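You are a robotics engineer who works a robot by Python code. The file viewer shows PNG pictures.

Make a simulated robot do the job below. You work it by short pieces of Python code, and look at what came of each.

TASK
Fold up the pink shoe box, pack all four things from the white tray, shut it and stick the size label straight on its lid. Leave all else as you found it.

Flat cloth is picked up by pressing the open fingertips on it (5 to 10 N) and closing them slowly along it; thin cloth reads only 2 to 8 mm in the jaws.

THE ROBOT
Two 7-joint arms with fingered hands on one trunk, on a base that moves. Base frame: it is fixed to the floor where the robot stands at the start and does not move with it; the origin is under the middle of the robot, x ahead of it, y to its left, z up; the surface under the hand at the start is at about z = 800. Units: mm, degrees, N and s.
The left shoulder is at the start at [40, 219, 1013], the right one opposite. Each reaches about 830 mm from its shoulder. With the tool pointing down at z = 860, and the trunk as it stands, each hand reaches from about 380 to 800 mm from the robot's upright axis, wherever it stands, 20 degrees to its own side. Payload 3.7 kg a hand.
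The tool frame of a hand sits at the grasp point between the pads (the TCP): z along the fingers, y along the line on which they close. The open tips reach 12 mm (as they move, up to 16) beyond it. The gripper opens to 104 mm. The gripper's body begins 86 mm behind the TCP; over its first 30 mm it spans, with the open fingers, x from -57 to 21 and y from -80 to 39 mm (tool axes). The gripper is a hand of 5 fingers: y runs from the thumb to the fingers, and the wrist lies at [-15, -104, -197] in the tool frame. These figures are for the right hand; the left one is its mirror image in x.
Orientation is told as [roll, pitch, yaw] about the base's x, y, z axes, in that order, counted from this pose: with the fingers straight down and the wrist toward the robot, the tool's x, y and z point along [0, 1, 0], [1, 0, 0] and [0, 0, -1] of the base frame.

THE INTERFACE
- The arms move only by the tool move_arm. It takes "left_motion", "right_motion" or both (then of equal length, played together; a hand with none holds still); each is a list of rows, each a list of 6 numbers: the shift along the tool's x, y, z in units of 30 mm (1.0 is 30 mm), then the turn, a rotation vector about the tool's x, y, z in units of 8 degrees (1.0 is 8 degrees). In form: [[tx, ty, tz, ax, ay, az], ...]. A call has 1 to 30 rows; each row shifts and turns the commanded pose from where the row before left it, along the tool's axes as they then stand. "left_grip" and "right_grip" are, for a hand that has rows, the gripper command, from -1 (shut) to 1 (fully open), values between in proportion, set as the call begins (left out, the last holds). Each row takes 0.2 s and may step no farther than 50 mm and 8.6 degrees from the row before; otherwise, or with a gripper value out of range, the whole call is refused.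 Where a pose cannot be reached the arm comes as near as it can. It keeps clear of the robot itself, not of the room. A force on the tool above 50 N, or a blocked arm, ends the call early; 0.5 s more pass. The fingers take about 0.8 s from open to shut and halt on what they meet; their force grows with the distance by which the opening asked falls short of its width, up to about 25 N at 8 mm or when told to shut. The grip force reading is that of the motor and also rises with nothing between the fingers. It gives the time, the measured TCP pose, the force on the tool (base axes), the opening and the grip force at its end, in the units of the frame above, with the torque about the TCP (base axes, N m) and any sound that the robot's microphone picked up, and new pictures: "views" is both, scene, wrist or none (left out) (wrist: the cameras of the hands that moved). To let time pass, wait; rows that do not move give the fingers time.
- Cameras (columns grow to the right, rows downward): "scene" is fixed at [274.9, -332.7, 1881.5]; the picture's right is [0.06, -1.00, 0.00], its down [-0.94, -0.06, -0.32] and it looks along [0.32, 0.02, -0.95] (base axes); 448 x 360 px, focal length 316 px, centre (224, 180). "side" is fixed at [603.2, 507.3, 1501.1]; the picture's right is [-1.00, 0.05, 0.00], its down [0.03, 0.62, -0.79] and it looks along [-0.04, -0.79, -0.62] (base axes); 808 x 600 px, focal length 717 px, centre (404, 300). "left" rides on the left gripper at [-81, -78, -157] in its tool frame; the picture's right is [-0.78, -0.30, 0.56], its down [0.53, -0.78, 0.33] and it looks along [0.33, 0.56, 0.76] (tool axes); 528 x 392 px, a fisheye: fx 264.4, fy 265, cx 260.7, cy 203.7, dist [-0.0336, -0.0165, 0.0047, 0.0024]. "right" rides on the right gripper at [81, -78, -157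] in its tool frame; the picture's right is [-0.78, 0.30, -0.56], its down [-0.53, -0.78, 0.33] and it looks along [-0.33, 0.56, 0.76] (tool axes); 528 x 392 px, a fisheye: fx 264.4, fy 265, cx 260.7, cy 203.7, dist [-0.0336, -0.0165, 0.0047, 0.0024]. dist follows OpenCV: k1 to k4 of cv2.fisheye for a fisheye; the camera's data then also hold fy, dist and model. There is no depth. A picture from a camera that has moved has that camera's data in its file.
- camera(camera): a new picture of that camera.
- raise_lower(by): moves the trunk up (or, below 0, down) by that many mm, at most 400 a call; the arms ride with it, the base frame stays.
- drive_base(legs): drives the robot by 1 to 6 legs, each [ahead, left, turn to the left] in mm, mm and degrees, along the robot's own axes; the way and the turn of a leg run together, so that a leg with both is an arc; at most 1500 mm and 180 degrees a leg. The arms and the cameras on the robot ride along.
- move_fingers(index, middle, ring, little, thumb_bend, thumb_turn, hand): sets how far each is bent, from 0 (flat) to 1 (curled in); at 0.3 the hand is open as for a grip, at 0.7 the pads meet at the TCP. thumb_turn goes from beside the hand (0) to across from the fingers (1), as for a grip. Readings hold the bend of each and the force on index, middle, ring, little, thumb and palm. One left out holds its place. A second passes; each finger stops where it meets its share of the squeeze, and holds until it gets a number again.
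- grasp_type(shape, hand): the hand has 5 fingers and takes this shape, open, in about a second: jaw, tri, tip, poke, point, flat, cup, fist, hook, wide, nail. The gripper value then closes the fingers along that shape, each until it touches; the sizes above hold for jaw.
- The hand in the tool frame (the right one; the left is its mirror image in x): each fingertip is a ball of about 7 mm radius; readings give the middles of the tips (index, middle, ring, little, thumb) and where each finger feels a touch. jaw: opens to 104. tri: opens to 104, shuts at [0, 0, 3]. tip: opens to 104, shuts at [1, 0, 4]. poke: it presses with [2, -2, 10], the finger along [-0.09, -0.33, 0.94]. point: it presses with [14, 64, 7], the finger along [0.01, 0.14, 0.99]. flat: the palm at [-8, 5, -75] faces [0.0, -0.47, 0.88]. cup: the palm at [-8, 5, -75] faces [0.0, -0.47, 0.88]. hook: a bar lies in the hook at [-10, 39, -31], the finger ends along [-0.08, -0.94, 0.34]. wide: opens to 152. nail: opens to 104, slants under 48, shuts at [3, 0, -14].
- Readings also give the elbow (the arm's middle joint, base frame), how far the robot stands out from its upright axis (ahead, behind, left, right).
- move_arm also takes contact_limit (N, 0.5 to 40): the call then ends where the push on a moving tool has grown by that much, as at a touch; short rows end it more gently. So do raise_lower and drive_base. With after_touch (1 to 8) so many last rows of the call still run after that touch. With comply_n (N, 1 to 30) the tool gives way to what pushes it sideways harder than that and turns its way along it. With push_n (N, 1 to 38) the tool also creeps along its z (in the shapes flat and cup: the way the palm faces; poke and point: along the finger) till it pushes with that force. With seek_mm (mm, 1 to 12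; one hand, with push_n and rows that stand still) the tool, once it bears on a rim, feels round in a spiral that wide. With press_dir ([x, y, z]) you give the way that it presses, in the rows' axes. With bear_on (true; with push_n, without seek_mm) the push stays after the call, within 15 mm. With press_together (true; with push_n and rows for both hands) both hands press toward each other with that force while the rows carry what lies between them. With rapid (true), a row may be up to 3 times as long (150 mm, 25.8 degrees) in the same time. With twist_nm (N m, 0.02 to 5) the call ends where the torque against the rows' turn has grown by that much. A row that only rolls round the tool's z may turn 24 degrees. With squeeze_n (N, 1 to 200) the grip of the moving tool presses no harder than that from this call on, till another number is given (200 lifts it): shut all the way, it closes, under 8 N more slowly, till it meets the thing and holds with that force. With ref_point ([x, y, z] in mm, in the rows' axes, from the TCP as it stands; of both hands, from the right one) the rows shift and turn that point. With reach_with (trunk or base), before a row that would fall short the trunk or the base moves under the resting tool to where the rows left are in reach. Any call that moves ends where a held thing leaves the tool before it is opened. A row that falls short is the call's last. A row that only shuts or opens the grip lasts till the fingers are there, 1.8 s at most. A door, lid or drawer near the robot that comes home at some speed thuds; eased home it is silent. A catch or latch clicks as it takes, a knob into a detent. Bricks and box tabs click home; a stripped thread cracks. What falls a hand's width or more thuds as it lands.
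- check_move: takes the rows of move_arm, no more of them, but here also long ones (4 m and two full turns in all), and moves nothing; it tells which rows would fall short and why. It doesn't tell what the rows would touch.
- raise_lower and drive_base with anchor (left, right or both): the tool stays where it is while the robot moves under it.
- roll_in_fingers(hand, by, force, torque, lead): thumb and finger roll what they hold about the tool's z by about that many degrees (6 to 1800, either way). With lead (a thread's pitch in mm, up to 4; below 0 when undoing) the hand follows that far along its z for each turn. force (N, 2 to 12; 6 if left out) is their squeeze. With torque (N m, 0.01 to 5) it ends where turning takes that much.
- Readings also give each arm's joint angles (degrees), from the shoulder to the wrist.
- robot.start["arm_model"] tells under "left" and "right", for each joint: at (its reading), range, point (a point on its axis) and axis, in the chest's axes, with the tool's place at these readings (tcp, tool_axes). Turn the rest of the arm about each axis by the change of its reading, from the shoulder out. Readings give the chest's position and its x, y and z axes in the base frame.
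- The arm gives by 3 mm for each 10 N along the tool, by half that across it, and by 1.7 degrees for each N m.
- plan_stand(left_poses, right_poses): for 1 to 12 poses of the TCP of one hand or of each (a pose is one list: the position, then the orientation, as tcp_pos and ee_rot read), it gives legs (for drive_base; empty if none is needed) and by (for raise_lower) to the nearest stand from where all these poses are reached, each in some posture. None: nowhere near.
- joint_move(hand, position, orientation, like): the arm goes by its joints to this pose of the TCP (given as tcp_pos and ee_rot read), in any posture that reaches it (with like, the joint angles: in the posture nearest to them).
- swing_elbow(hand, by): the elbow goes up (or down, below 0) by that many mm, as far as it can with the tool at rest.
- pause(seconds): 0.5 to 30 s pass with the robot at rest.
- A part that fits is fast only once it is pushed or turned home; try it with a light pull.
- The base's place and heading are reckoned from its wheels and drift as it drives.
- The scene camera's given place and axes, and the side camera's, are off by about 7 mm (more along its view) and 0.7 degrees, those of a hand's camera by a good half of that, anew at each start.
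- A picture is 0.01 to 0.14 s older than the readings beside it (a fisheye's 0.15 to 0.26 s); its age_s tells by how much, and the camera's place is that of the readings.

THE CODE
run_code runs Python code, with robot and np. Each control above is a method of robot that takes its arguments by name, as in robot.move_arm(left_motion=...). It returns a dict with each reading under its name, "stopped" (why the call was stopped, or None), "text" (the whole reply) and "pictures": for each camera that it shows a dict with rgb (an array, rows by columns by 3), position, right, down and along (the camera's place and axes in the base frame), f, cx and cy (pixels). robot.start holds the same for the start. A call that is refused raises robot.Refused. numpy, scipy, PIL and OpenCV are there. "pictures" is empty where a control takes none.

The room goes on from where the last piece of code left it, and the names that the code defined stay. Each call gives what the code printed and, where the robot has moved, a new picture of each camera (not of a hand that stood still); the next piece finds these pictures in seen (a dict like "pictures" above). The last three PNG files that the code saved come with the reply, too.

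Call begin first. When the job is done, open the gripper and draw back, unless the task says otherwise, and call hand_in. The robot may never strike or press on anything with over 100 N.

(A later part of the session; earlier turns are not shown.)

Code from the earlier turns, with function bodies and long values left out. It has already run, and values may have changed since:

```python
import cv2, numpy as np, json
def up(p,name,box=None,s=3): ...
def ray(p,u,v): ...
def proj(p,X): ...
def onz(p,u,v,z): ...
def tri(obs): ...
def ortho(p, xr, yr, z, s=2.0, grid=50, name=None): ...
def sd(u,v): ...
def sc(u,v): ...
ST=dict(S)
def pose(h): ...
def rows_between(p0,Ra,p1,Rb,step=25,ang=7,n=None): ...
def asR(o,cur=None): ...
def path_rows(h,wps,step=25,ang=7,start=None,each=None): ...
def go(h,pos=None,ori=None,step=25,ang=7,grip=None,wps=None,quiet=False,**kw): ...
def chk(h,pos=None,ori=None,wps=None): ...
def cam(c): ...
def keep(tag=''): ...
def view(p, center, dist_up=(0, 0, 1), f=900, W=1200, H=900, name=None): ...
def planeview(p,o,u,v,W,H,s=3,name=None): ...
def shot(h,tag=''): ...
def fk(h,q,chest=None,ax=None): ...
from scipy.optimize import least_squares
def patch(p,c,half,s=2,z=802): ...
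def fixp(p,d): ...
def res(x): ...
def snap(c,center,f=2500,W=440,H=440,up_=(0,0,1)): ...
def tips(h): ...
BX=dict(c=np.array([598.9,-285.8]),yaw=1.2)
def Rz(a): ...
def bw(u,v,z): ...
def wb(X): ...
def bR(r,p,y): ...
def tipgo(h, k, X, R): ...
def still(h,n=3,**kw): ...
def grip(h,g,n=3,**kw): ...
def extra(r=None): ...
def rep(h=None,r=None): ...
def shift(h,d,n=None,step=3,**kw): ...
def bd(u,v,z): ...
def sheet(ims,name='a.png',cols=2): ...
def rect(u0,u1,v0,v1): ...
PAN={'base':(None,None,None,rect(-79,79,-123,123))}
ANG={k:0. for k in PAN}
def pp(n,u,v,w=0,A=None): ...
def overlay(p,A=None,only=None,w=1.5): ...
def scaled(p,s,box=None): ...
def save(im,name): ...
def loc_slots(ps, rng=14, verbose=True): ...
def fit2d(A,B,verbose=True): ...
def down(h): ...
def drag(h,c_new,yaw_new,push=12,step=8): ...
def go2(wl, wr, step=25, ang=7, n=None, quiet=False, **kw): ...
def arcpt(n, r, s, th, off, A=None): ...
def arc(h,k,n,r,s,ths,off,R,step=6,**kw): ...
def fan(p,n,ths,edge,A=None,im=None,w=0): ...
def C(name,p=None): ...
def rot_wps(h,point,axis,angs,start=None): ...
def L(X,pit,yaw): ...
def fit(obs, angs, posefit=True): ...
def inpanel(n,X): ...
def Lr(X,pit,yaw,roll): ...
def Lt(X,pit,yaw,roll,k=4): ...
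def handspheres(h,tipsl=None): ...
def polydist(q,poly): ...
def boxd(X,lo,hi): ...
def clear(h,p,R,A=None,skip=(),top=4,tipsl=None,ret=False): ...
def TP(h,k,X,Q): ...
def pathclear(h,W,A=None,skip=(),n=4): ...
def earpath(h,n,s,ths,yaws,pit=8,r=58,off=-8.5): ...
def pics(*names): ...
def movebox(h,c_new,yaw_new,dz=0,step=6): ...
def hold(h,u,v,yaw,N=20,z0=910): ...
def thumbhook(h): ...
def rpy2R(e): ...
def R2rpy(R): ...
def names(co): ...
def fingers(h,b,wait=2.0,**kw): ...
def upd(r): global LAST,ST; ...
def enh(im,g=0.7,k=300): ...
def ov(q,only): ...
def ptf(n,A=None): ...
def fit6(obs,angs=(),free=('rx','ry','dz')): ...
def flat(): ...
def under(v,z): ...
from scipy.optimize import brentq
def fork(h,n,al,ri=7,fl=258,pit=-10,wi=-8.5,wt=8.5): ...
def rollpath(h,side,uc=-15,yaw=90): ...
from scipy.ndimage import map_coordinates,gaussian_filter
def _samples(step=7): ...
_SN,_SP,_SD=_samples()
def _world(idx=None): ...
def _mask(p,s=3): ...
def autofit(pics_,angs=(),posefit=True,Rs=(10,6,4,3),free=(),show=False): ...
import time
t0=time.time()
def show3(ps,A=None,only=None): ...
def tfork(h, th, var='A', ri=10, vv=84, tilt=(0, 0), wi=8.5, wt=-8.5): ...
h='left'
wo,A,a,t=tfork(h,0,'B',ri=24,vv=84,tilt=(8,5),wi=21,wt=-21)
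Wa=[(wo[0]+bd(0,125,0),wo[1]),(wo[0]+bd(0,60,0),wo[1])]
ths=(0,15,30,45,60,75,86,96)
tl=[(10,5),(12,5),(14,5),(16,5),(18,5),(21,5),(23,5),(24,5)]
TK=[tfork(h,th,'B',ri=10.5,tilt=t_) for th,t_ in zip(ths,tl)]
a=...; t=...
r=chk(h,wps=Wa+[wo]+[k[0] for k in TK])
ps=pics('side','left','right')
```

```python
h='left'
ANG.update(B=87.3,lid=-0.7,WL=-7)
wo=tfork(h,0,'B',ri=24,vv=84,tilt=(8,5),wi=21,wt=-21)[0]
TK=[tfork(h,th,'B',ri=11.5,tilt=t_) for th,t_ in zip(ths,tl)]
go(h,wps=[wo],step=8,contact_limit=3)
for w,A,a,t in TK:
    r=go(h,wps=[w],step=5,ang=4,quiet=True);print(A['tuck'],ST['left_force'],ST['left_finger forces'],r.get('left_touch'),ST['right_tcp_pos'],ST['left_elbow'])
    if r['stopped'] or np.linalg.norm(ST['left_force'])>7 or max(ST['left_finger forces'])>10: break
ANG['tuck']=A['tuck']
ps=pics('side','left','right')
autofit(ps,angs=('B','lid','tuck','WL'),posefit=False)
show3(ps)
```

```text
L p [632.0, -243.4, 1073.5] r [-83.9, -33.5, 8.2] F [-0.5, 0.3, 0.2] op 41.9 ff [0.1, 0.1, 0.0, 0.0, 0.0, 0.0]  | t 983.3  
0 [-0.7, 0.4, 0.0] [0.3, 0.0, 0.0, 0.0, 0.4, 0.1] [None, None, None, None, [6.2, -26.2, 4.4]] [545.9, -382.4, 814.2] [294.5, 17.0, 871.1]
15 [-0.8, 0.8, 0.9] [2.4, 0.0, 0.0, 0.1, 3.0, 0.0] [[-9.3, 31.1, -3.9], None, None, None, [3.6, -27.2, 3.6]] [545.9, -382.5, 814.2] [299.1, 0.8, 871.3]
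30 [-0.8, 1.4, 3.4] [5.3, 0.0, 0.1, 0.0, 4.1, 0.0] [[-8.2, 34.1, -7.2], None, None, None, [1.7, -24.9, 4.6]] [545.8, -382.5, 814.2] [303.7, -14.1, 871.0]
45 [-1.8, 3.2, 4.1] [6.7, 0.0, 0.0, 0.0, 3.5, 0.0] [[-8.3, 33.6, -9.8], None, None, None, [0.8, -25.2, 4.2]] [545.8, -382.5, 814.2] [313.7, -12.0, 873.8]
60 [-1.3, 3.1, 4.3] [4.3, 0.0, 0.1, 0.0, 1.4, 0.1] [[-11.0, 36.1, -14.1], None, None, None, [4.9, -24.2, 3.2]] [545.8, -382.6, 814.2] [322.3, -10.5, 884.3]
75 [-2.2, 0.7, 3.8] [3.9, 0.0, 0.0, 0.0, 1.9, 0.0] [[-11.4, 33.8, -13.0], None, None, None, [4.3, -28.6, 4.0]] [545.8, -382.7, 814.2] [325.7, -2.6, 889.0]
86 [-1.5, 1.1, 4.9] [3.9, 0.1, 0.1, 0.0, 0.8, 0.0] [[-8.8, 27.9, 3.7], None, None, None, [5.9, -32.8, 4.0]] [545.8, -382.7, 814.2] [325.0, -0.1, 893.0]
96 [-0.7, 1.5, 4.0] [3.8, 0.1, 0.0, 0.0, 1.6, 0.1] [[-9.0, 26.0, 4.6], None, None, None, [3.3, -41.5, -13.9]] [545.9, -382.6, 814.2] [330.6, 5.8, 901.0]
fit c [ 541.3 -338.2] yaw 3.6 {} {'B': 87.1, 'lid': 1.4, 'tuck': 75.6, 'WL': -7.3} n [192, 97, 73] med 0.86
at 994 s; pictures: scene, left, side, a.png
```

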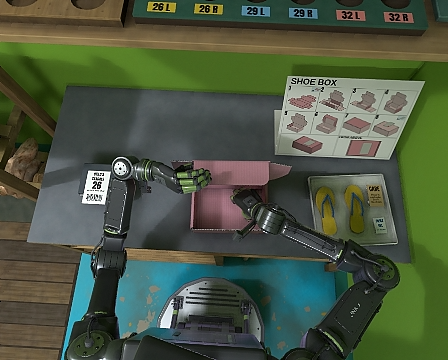

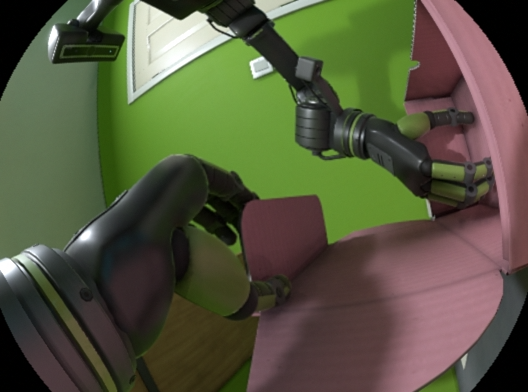

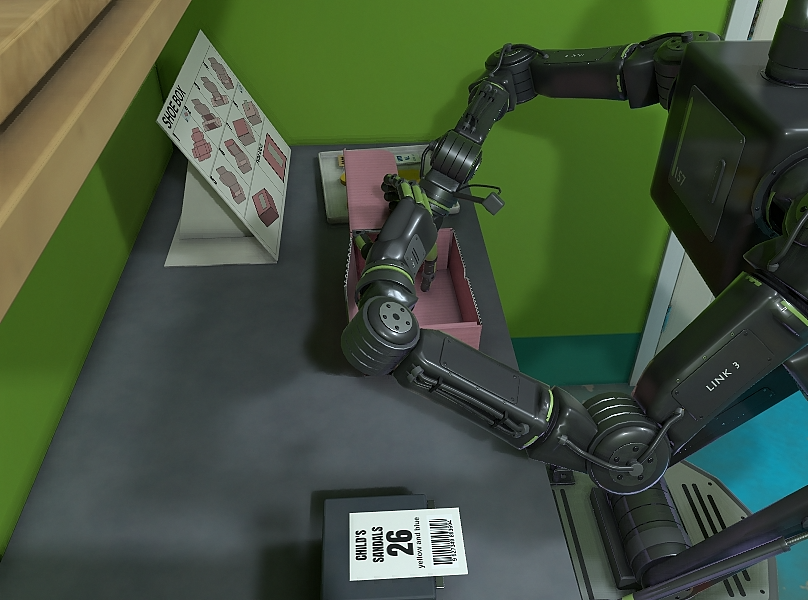

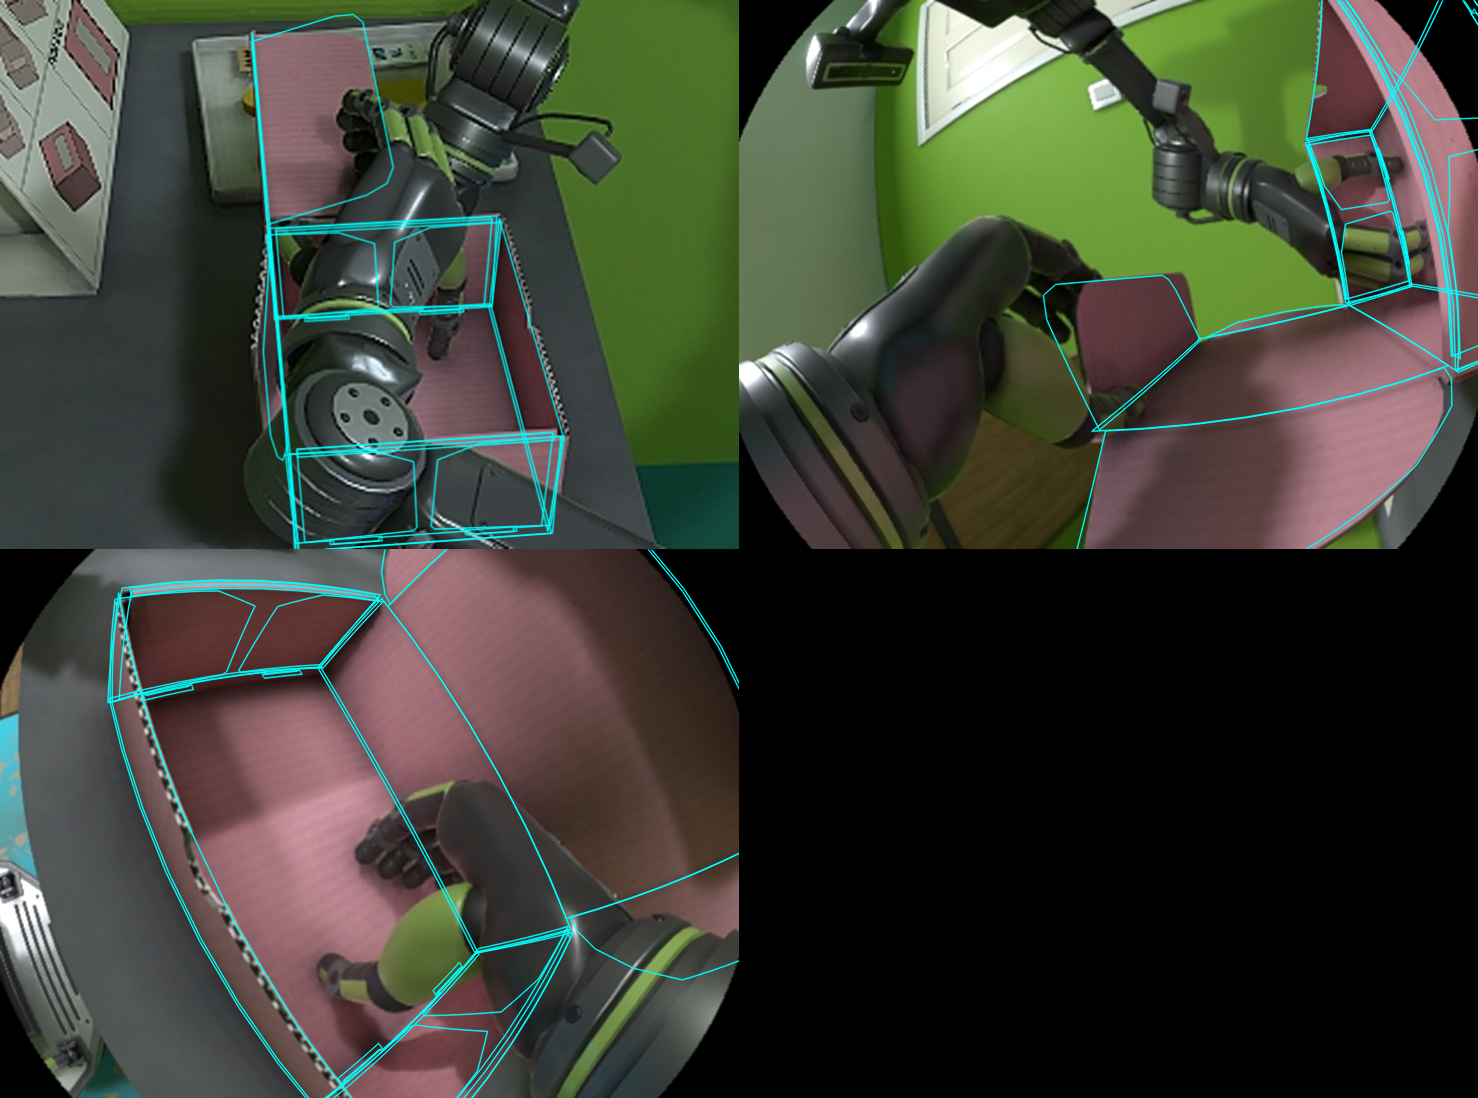

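```python
h='left'
ANG.update(tuck=91);autofit(ps[:2],angs=('tuck',),posefit=False,Rs=(5,3,3))
ANG.update(B=87.3,lid=-0.7)
wr=tfork(h,62,'B',ri=26,vv=84,tilt=(16,5),wi=21,wt=-21)[0]
Wr=[TK[6][0],TK[5][0],TK[4][0],wr,(wr[0]-wr[1][:,2]*70,wr[1]),(wr[0]-wr[1][:,2]*110+bd(-20,0,0),wr[1])]
ANG['tuck']=62;pathclear(h,Wr[3:],n=1)
for w in Wr:
    r=go(h,wps=[w],step=8,ang=5,quiet=True);print(ST['left_force'],ST['left_finger forces'],ST['left_elbow'])
ps=pics('side','left','right')
autofit(ps,angs=('B','lid','tuck','WL'),posefit=False)
show3(ps)
```

```text
fit c [ 541.3 -338.2] yaw 3.6 {} {'tuck': 89.6} n [192, 81] med 0.75
   th/tuck:12 f0/tuck:12 f1/tuck:20
--
   f0/tuck:38 f1/tuck:40 th/tuck:41
--
   wrist/disp:52 f1/tuck:80 f0/tuck:82
--
[-0.6, 0.6, 1.6] [2.5, 0.0, 0.0, 0.0, 0.5, 0.0] [327.2, -1.3, 893.3]
[-0.7, -1.6, 1.5] [1.3, 0.0, 0.0, 0.0, 0.5, 0.0] [325.4, -6.4, 890.0]
[0.7, 0.1, -0.8] [0.2, 0.0, 0.0, 0.1, 0.4, 0.0] [318.3, -6.1, 884.2]
[1.4, -0.2, 0.2] [0.0, 0.1, 0.0, 0.0, 0.1, 0.1] [278.6, -7.0, 855.6]
[-0.1, -0.8, 0.2] [0.0, 0.1, 0.0, 0.0, 0.1, 0.0] [259.3, 31.9, 853.6]
[0.1, -0.3, -0.3] [0.1, 0.0, 0.1, 0.0, 0.0, 0.0] [228.0, 53.1, 847.4]
fit c [ 541.3 -338.2] yaw 3.6 {} {'B': 86.9, 'lid': 0.9, 'tuck': 62.4, 'WL': -6.5} n [225, 110, 68] med 0.75
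at 1004 s; pictures: scene, left, side, a.png
```

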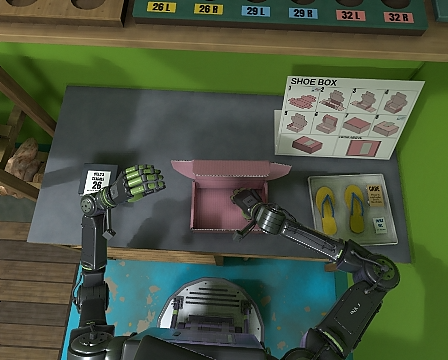

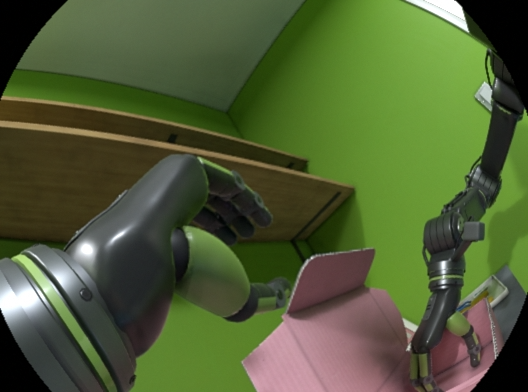

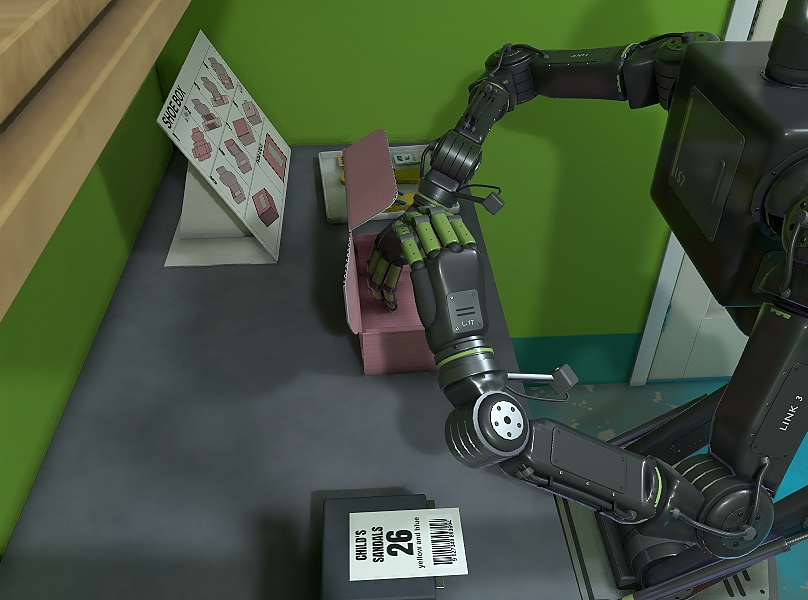

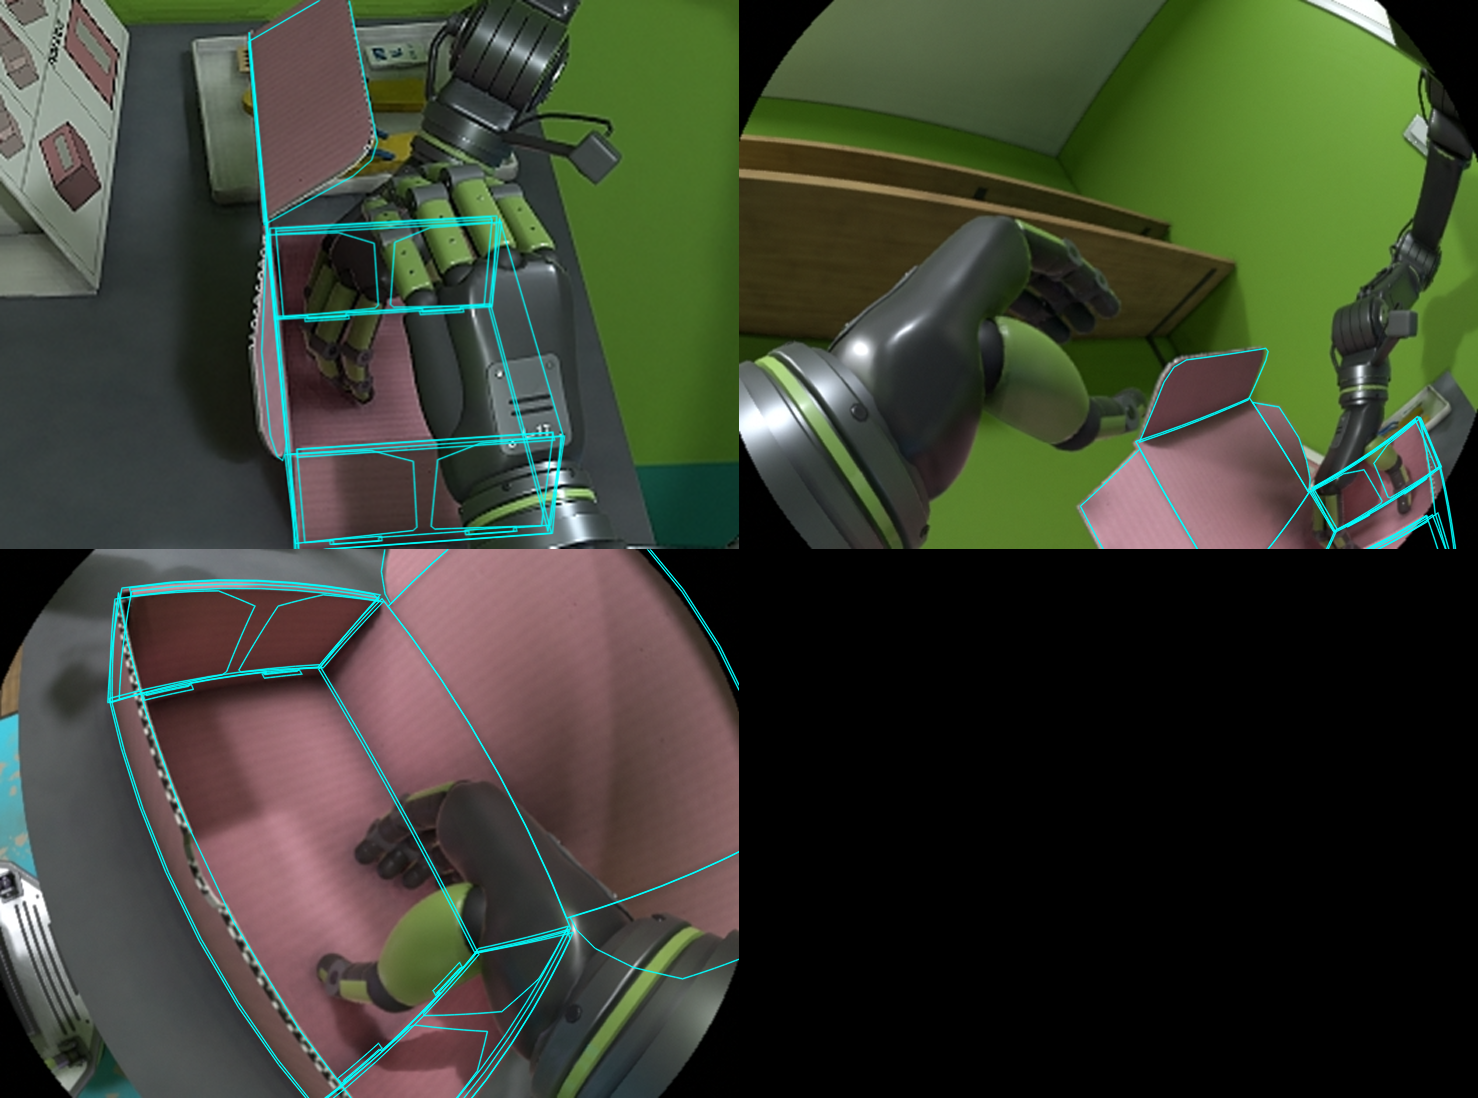

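```python
h='left'
upd(robot.swing_elbow(hand=h,by=150));print(ST['left_elbow'],ST['left_joint angles'])
W=[(bw(0,290,1040),bR(0,8,-90))]
pathclear(h,W,n=4);chk(h,wps=W)
go(h,wps=W,step=15,ang=6);print(ST['left_elbow'],ST['left_joint angles'])
upd(robot.grasp_type(shape='point',hand=h));upd(robot.move_fingers(index=0,hand=h));upd(robot.pause(seconds=4));print(ST['left_fingertips'],ST['left_bend'])
def wingpath(h,n,a0,amax,y0=97,fl=238):
    sg=1 if n=='WL' else -1;out=[]
    als=[a0,a0+12,20,35,50,65,80,95,106,amax]
    for al in als:
        r_=np.interp(al,[0,55,120],[59,50,52]);yw=np.interp(al,[0,60,120],[y0,min(y0,82),min(y0,70)])
        A=dict(ANG);A[n]=al
        out.append((TP(h,0,arcpt(n,r_,fl,al,-8.5,A),bR(0,5,-sg*yw)),A))
    return out
WP=wingpath(h,'WL',ANG['WL'],117)
w0=WP[0][0];Wa=[(w0[0]+bd(14,60,10),w0[1]),(w0[0]+bd(14,0,0),w0[1])]
pathclear(h,Wa,n=3)
for w,A in WP: print(A['WL'],w[0].round(),clear(h,*w,A=A,top=5))
r=chk(h,wps=Wa+[w for w,A in WP])
```

```text
[220.2, 129.0, 900.1] [21.1, 40.4, -14.8, 101.3, 161.9, -50.9, -97.2]
   f1/tuck:91 f0/tuck:92 f2/tuck:94
   f2/WL:96 f3/WL:101 f1/WL:103
   f2/WL:95 f3/WL:95 f1/WL:104
   f3/WL:95 f2/WL:97 f1/WL:106
--
every row is in reach
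left fingertips at the last pose, as now bent (base frame): [[519.0, -75.0, 1031.0], [536.0, -74.0, 1031.0], [552.0, -74.0, 1034.0], [568.0, -78.0, 1046.0], [521.0, -19.0, 1040.0]]
L p [523.4, -45.9, 1040.4] r [-0.1, 8.0, -86.4] F [0.3, 0.3, 0.3] op 41.7 ff [0.1, 0.0, 0.0, 0.0, 0.1, 0.0]  | t 1008.7  
[325.4, 165.4, 1091.7] [80.3, 50.2, -49.6, 92.5, 106.0, -101.9, -40.0]
[[-9.6, 84.7, -13.2], [8.8, -6.6, -56.6], [24.9, -9.8, -62.3], [36.7, -9.8, -67.0], [-19.8, 30.6, -26.2]] [0.09, 1.0, 1.0, 0.99, 1.0, 0.86]
   f0/WL:64 f1/WL:91 f2/WL:92
   f0/WL:37 f1/WL:79 f2/WL:87
   f0/WL:44 f1/WL:91 th/WL:95
--
   f0/WL:27 f1/WL:74 th/WL:75
   f0/WL:14 th/WL:55 f1/WL:57
   f0/WL:12 th/WL:36 f1/WL:44
--
-6.493181604254956 [647. -78. 954.] f0/WL:-2 f1/WL:33 th/WL:33 palm/WL:43 f2/WL:50
5.506818395745044 [632. -78. 954.] f0/WL:-1 th/WL:34 f1/WL:35 palm/WL:44 f0/lid:50
20 [613. -81. 955.] f0/WL:-1 th/WL:34 f1/WL:37 palm/WL:44 f0/lid:47
35 [595. -89. 955.] f0/WL:-0 th/WL:35 f1/WL:39 f0/lid:45 palm/WL:46
50 [581. -99. 956.] f0/WL:-0 th/WL:37 f1/WL:42 f0/lid:43 palm/WL:48
65 [ 567. -110.  956.] f0/WL:-0 th/WL:41 f0/lid:42 f1/WL:45 palm/WL:51
80 [ 557. -122.  956.] f0/WL:-0 f0/lid:42 th/WL:45 f1/WL:46 f0/tuck:54
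95 [ 550. -137.  956.] f0/WL:-1 f0/lid:43 f1/WL:45 f0/tuck:48 th/WL:49
106 [ 548. -147.  956.] f0/WL:-1 f1/WL:42 f0/lid:43 f0/tuck:43 palm/tuck:46
117 [ 547. -158.  956.] f0/WL:-0 palm/tuck:37 f0/tuck:38 f1/WL:39 f0/lid:41
every row is in reach
left fingertips at the last pose, as now bent (base frame): [[571.0, -241.0, 963.0], [554.0, -152.0, 1015.0], [568.0, -144.0, 1020.0], [580.0, -140.0, 1024.0], [542.0, -196.0, 980.0]]
at 1016 s; pictures: scene, left, side
```

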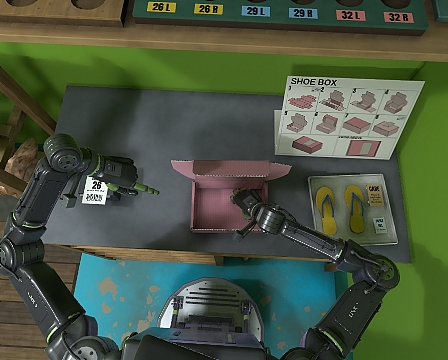

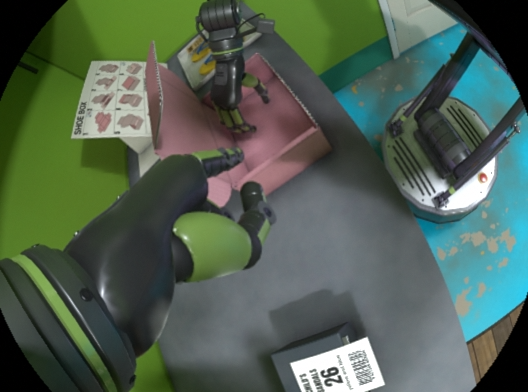

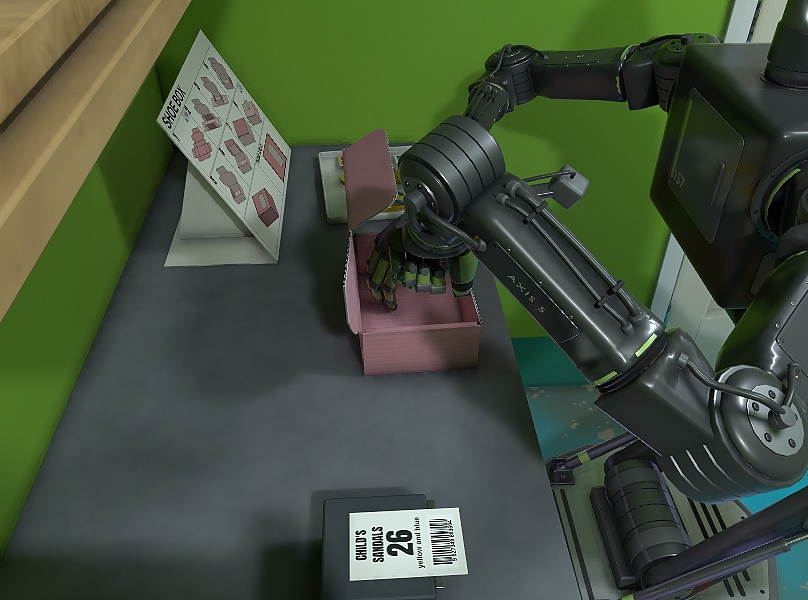

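```python
h='left'
upd(robot.pause(seconds=3));print(ST['left_fingertips'][0],ST['left_bend'])
WP=wingpath(h,'WL',ANG['WL'],117)
w0=WP[0][0];Wa=[(w0[0]+bd(14,60,10),w0[1]),(w0[0]+bd(14,0,0),w0[1])]
r=chk(h,wps=Wa+[w for w,A in WP]);assert 'every row' in r['text']
go(h,wps=Wa[:1],step=15);go(h,wps=Wa[1:],step=8,contact_limit=3)
for w,A in WP[:5]:
    r=go(h,wps=[w],step=5,ang=4,quiet=True);print(round(A['WL']),ST['left_force'],ST['left_finger forces'],r.get('left_touch'),ST['right_tcp_pos'])
    if r['stopped'] or np.linalg.norm(ST['left_force'])>6: break
ANG.update(WL=38,lid=5,B=89)
ps=pics('side','left','right')
autofit(ps,angs=('B','lid','WL'),posefit=False,Rs=(14,10,6,4,3))
show3(ps)
```

```text
[-9.6, 84.7, -13.2] [0.09, 1.0, 1.0, 0.99, 1.0, 0.86]
every row is in reach
left fingertips at the last pose, as now bent (base frame): [[571.0, -241.0, 963.0], [554.0, -152.0, 1015.0], [568.0, -144.0, 1020.0], [580.0, -140.0, 1024.0], [542.0, -196.0, 980.0]]
L p [658.1, -16.4, 963.0] r [0.0, 4.9, -93.6] F [-0.8, 0.4, 0.3] op 41.4 ff [0.0, 0.0, 0.0, 0.1, 0.1, 0.0]  | t 1021.2  
L p [659.8, -78.6, 955.0] r [0.0, 5.0, -93.5] F [-0.6, -0.3, 0.3] op 41.4 ff [0.0, 0.1, 0.0, 0.0, 0.0, 0.0]  | t 1024.2  
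-6 [0.6, 0.5, 0.8] [0.2, 0.0, 0.1, 0.1, 0.1, 0.1] None [545.1, -381.7, 814.1]
6 [0.7, -0.4, -0.4] [0.9, 0.0, 0.1, 0.0, 0.1, 0.0] [[-18.6, 101.2, -24.7], None, None, None, None] [545.1, -381.7, 814.1]
20 [1.7, -0.3, -0.9] [0.7, 0.0, 0.0, 0.0, 0.0, 0.1] [[-20.2, 96.8, -22.2], None, None, None, None] [545.2, -381.7, 814.1]
35 [1.3, 1.0, -0.1] [1.3, 0.0, 0.0, 0.0, 0.0, 0.0] [[-14.5, 101.8, -27.6], None, None, None, None] [545.2, -381.6, 814.1]
50 [1.3, 1.7, -0.3] [2.2, 0.0, 0.0, 0.0, 0.1, 0.0] [[-14.6, 102.7, -23.5], None, None, None, None] [545.3, -381.6, 814.1]
fit c [ 541.3 -338.2] yaw 3.6 {} {'B': 92.2, 'lid': 3.0, 'WL': 24.0} n [80, 113, 80] med 0.75
at 1032 s; pictures: scene, left, side, a.png
```

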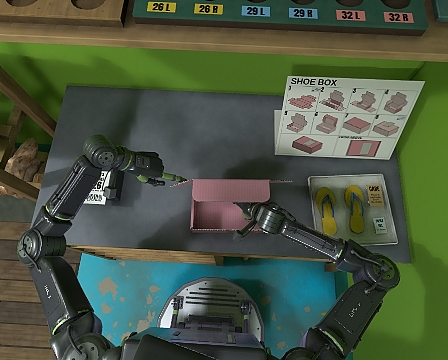

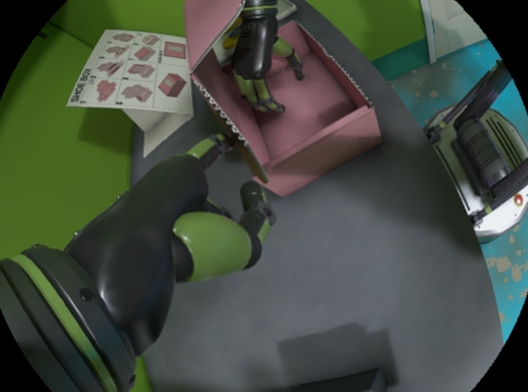

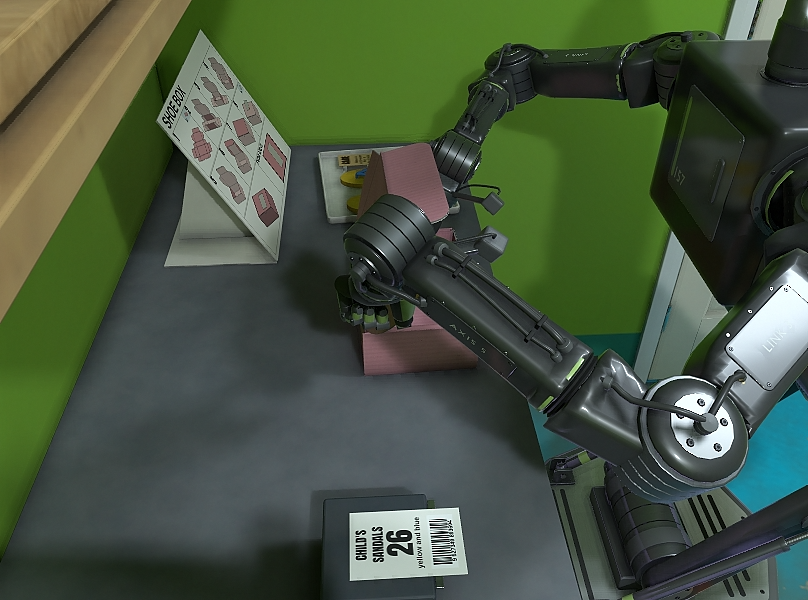

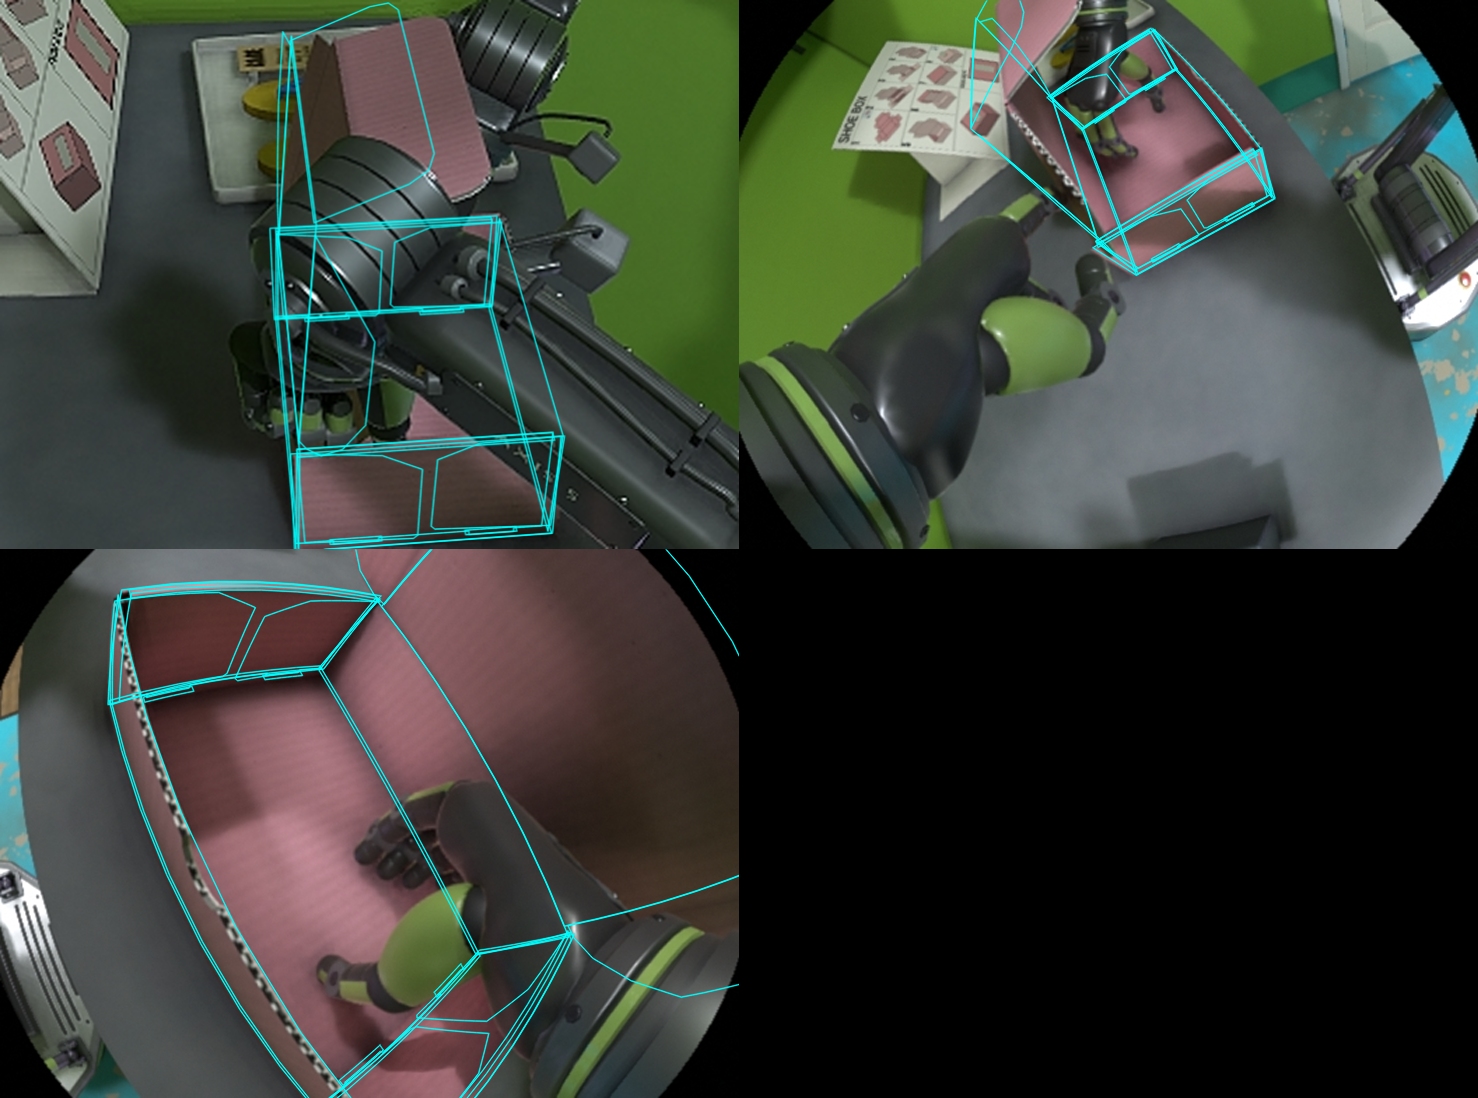

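```python
h='left'
ANG.update(WL=30,lid=15,B=91)
autofit(ps,angs=('B','lid','WL','tuck'),posefit=False,Rs=(12,8,5,3))
print(ST['left_fingertips'][0],ST['left_bend'],inpanel('WL',tips(h)[0]).round(1),wb(tips(h)[0]).round(1))
print(clear('right',*pose('right'),skip=('base',),top=8))
show3(ps)
```

```text
fit c [ 541.3 -338.2] yaw 3.6 {} {'B': 96.3, 'lid': 7.5, 'WL': 10.5, 'tuck': 58.3} n [160, 162, 79] med 0.75
[-12.0, 94.9, -23.3] [0.01, 1.0, 1.0, 0.99, 1.0, 0.86] [250.1 138.4  -8.2] [ 51.3 139.5 970.2]
f1/table:2 th/table:3 f0/table:3 f2/B:4 f3/B:6 f2/table:7 f2/lid:9 wrist/tuck:9
at 1032 s; pictures: a.png
```

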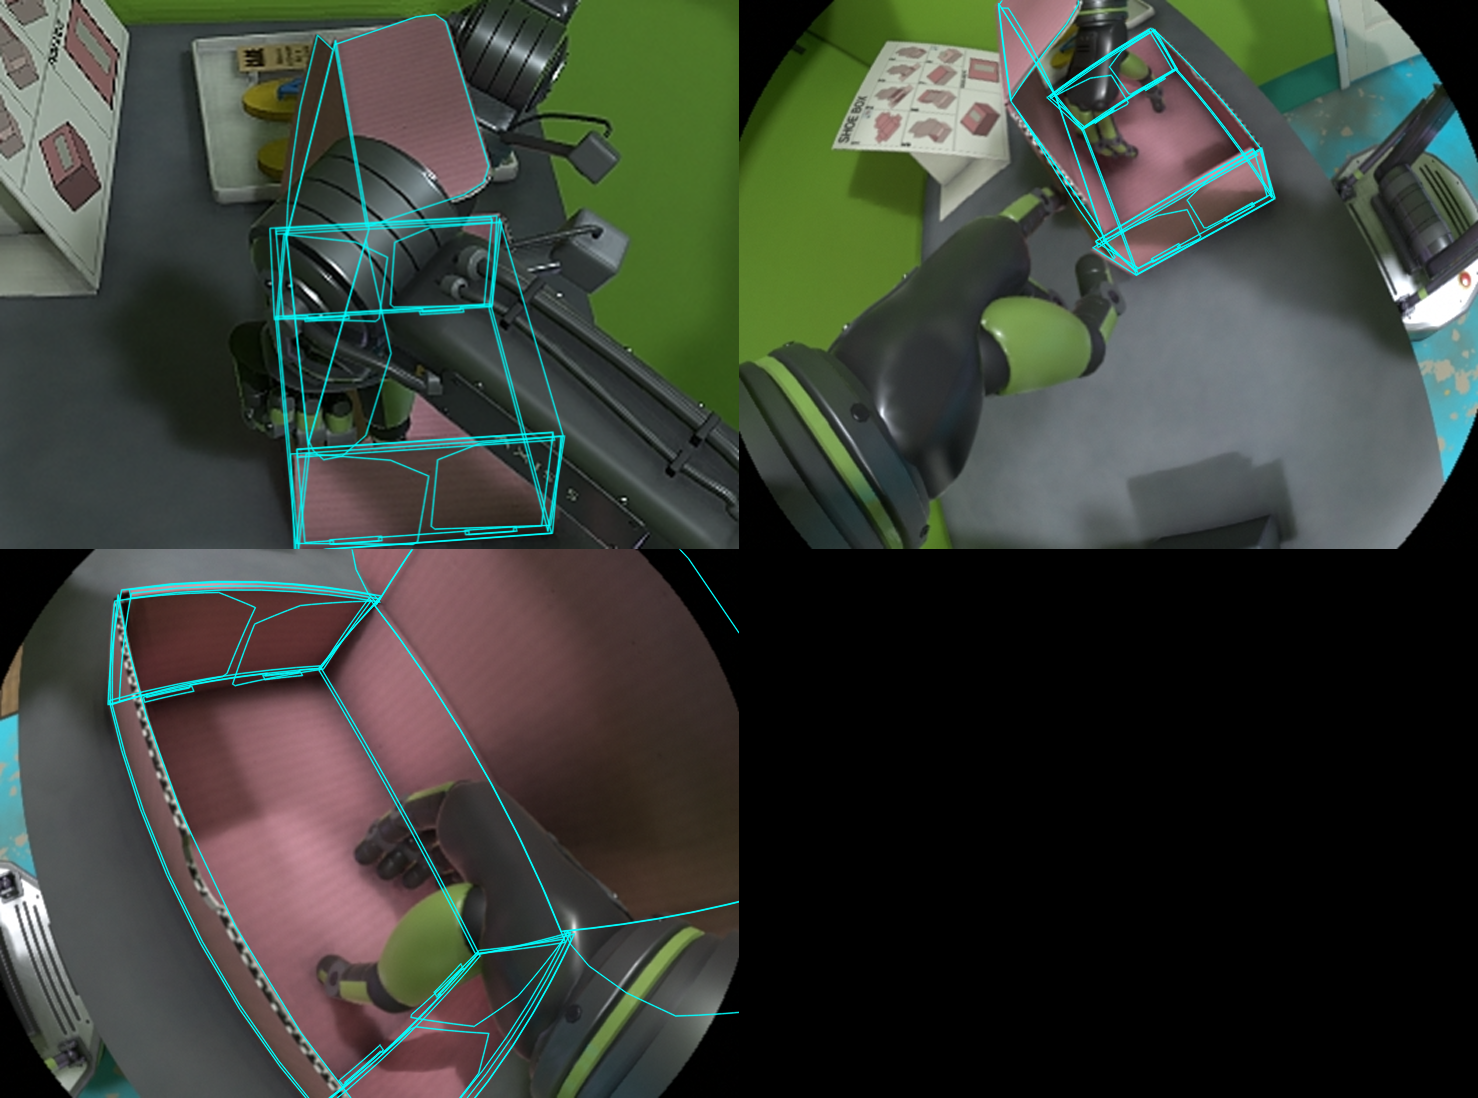

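```python
h='left'
ANG.update(B=91.5,lid=0,WL=0,tuck=61)
def wingpath(h,n,amax,y0=95,fl=232):
    sg=1 if n=='WL' else -1;out=[]
    for al,ld,r_ in zip([0,10,20,32,45,60,75,90,104,amax],[0,5,9,11,10,7,4,1,0,0],[60,61,61,60,58,56,55,55,55,55]):
        yw=np.interp(al,[0,60,120],[y0,min(y0,82),min(y0,70)])
        A=dict(ANG);A[n]=al;A['lid']=ld
        out.append((TP(h,0,arcpt(n,r_,fl,al,-8.5,A),bR(0,5,-sg*yw)),A))
    return out
WP=wingpath(h,'WL',118)
pc,Rc=pose(h)
go(h,wps=[(pc+bd(40,5,0),Rc),(WP[0][0][0]+bd(10,0,0),WP[0][0][1])],step=8)
for w,A in WP[:6]:
    r=go(h,wps=[w],step=5,ang=4,quiet=True);print(round(A['WL']),ST['left_force'],ST['left_finger forces'],r.get('left_touch'),ST['right_force'])
    if r['stopped'] or np.linalg.norm(ST['left_force'])>6: break
ANG.update(A)
ps=pics('side','left','right')
autofit(ps,angs=('lid','WL'),posefit=False,Rs=(14,10,6,4,3))
print(inpanel('WL',tips(h)[0]).round(1))
show3(ps)
```

```text
L p [638.2, -64.7, 941.2] r [-0.1, 4.8, -92.2] F [-1.0, 0.2, 0.0] op 50.5 ff [0.0, 0.0, 0.1, 0.0, 0.0, 0.1]  | t 1034.9  
0 [0.0, 0.5, 0.8] [0.0, 0.0, 0.0, 0.0, 0.0, 0.1] None [-0.3, 1.3, 19.9]
10 [1.0, -0.5, -0.2] [0.7, 0.0, 0.0, 0.0, 0.1, 0.0] [[-17.0, 101.4, -25.7], None, None, None, None] [-1.0, 1.9, 20.9]
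20 [1.3, 0.8, 0.6] [1.6, 0.1, 0.1, 0.1, 0.0, 0.0] [[-18.3, 103.0, -23.1], None, None, None, None] [0.5, 2.3, 19.4]
32 [1.7, 1.9, -1.1] [2.0, 0.1, 0.0, 0.1, 0.1, 0.0] [[-18.1, 102.9, -23.4], None, None, None, None] [0.1, 0.1, 19.8]
45 [2.2, 1.5, 0.2] [2.1, 0.0, 0.0, 0.1, 0.0, 0.0] [[-17.4, 102.9, -23.7], None, None, None, None] [-0.5, 1.6, 19.6]
60 [1.2, 1.6, -0.7] [2.0, 0.0, 0.1, 0.0, 0.1, 0.0] [[-18.2, 103.4, -24.3], None, None, None, None] [-0.6, 1.7, 19.4]
fit c [ 541.3 -338.2] yaw 3.6 {} {'lid': 5.8, 'WL': 62.1} n [177, 180, 95] med 0.75
[230.6 167.5  -8.7]
at 1043 s; pictures: scene, left, side, a.png
```

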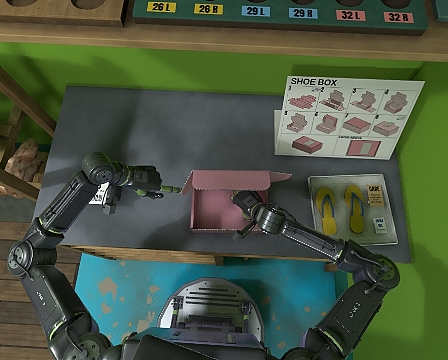

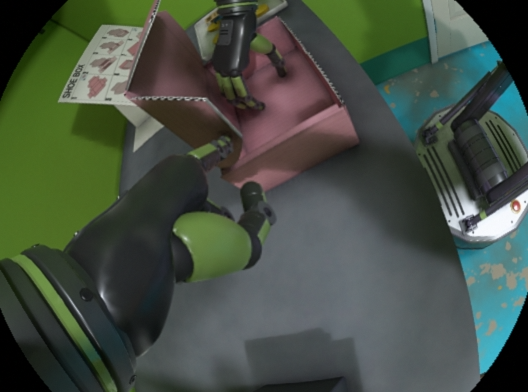

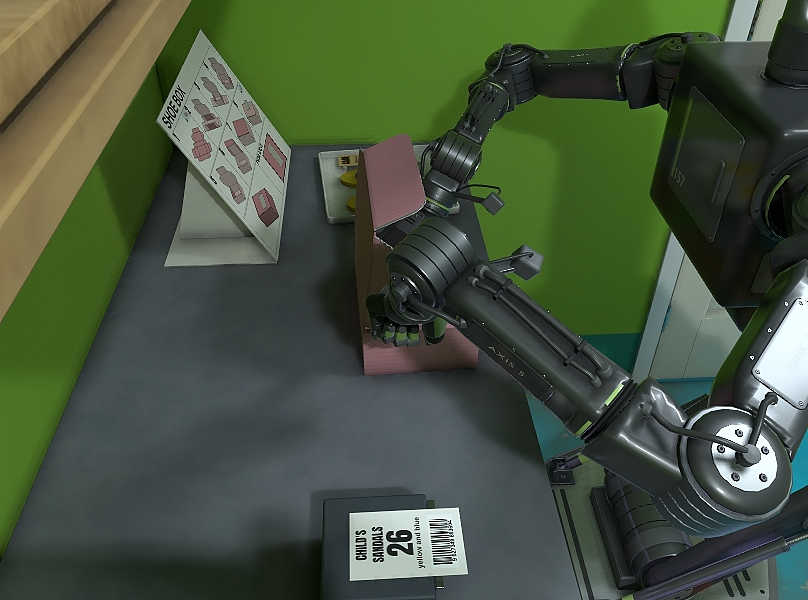

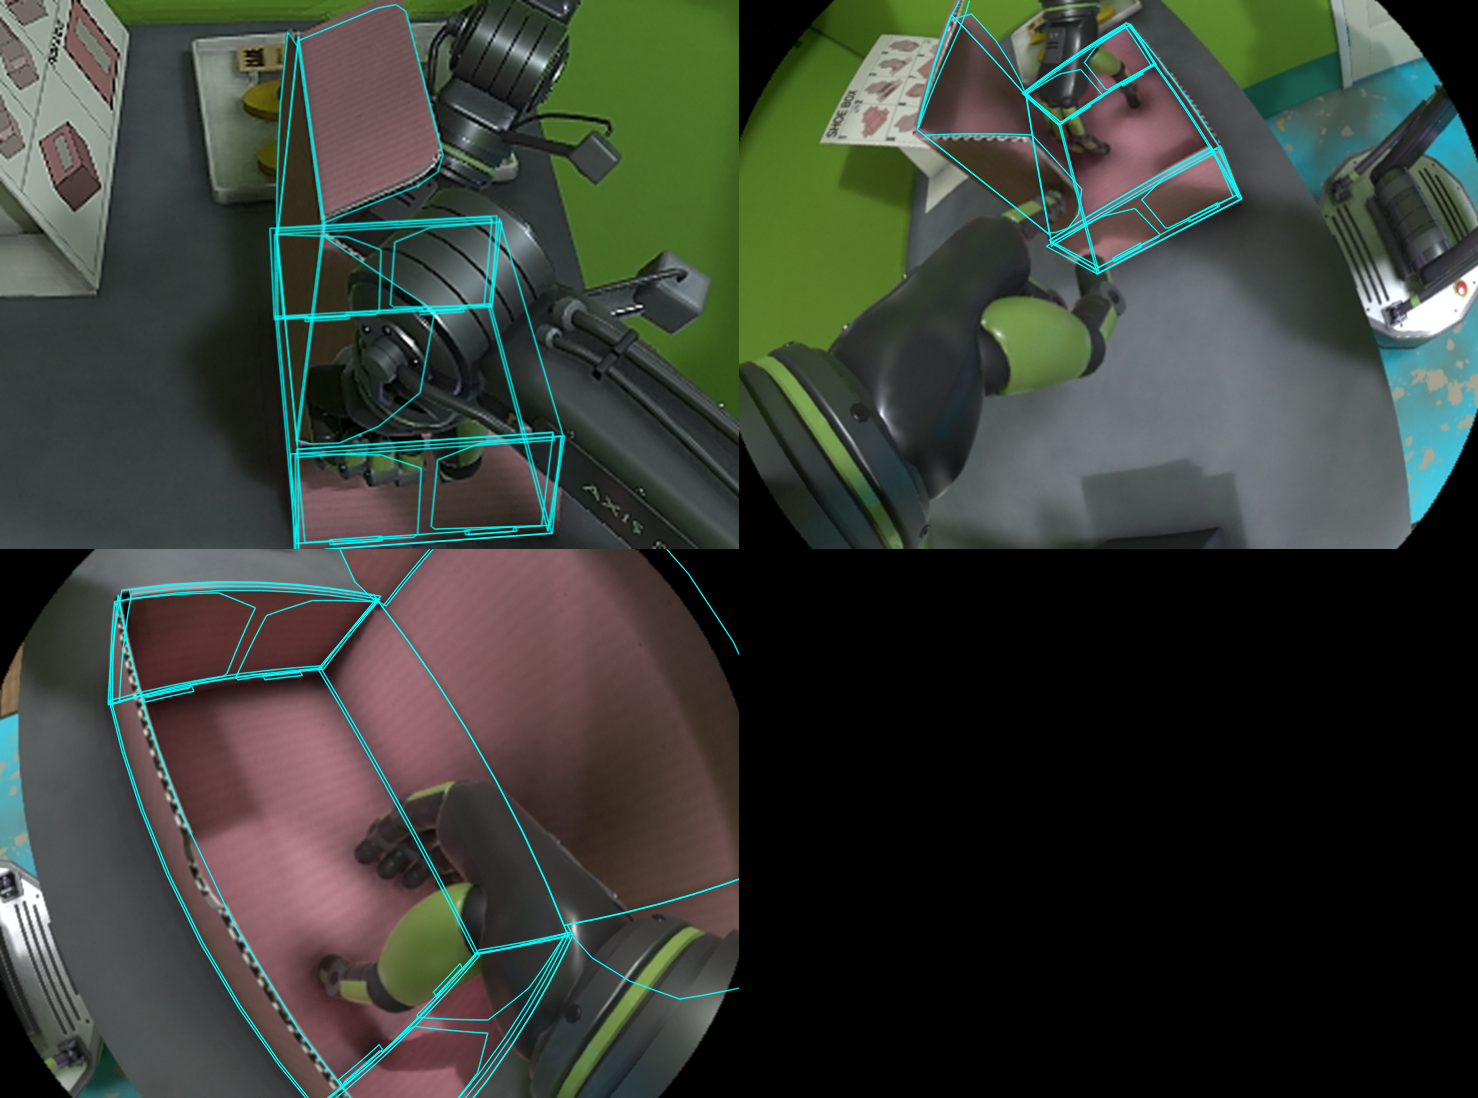

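```python
h='left'
for w,A in WP[6:]:
    print(clear(h,*w,A=A,top=4))
    r=go(h,wps=[w],step=5,ang=4,quiet=True);print(round(A['WL']),ST['left_force'],ST['left_finger forces'],r.get('left_touch'),ST['right_force'])
    if r['stopped'] or np.linalg.norm(ST['left_force'])>6: break
ANG.update(A)
ps=pics('side','left','right')
autofit(ps,angs=('lid','WL'),posefit=False,Rs=(10,6,4,3))
pc,Rc=pose(h)
go(h,wps=[WP[8][0],WP[7][0],WP[6][0],(WP[6][0][0]+bd(-15,45,15),WP[6][0][1])],step=8,ang=5)
ANG.update(WL=84)
ps=pics('side','left','right')
autofit(ps,angs=('B','lid','WL','tuck'),posefit=False,Rs=(10,6,4,3))
show3(ps)
```

```text
f0/WL:0 f0/lid:45 th/WL:56 f1/WL:58
75 [0.3, 1.7, 0.1] [1.9, 0.1, 0.1, 0.0, 0.1, 0.0] [[-14.5, 101.8, -21.7], None, None, None, None] [0.7, 1.6, 18.7]
f0/WL:0 f0/lid:43 f1/WL:56 th/WL:60
90 [-1.1, 1.0, -0.1] [1.4, 0.0, 0.0, 0.0, 0.0, 0.0] [[-14.2, 102.1, -21.0], None, None, None, None] [0.6, 2.5, 18.5]
f0/WL:1 f0/lid:43 f1/WL:53 f0/tuck:59
104 [-1.3, 1.6, -0.2] [1.3, 0.1, 0.0, 0.0, 0.0, 0.0] [[-12.1, 102.5, -21.2], None, None, None, None] [0.3, 2.4, 19.5]
f0/WL:-1 f0/lid:40 f1/WL:48 palm/tuck:52
118 [-2.2, 1.2, -0.5] [1.6, 0.1, 0.0, 0.0, 0.1, 0.0] [[-5.1, 105.0, -24.0], None, None, None, None] [1.0, 1.5, 18.6]
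fit c [ 541.3 -338.2] yaw 3.6 {} {'lid': -1.6, 'WL': 120.6} n [178, 133, 95] med 1.00
L p [520.7, -63.1, 947.9] r [-0.1, 5.0, -75.4] F [-0.2, 0.3, 0.3] op 50.6 ff [0.0, 0.0, 0.0, 0.0, 0.0, 0.0]  | t 1052.5  
fit c [ 541.3 -338.2] yaw 3.6 {} {'B': 91.5, 'lid': -1.5, 'WL': 84.1, 'tuck': 63.1} n [172, 233, 90] med 0.75
at 1053 s; pictures: scene, left, side, a.png
```

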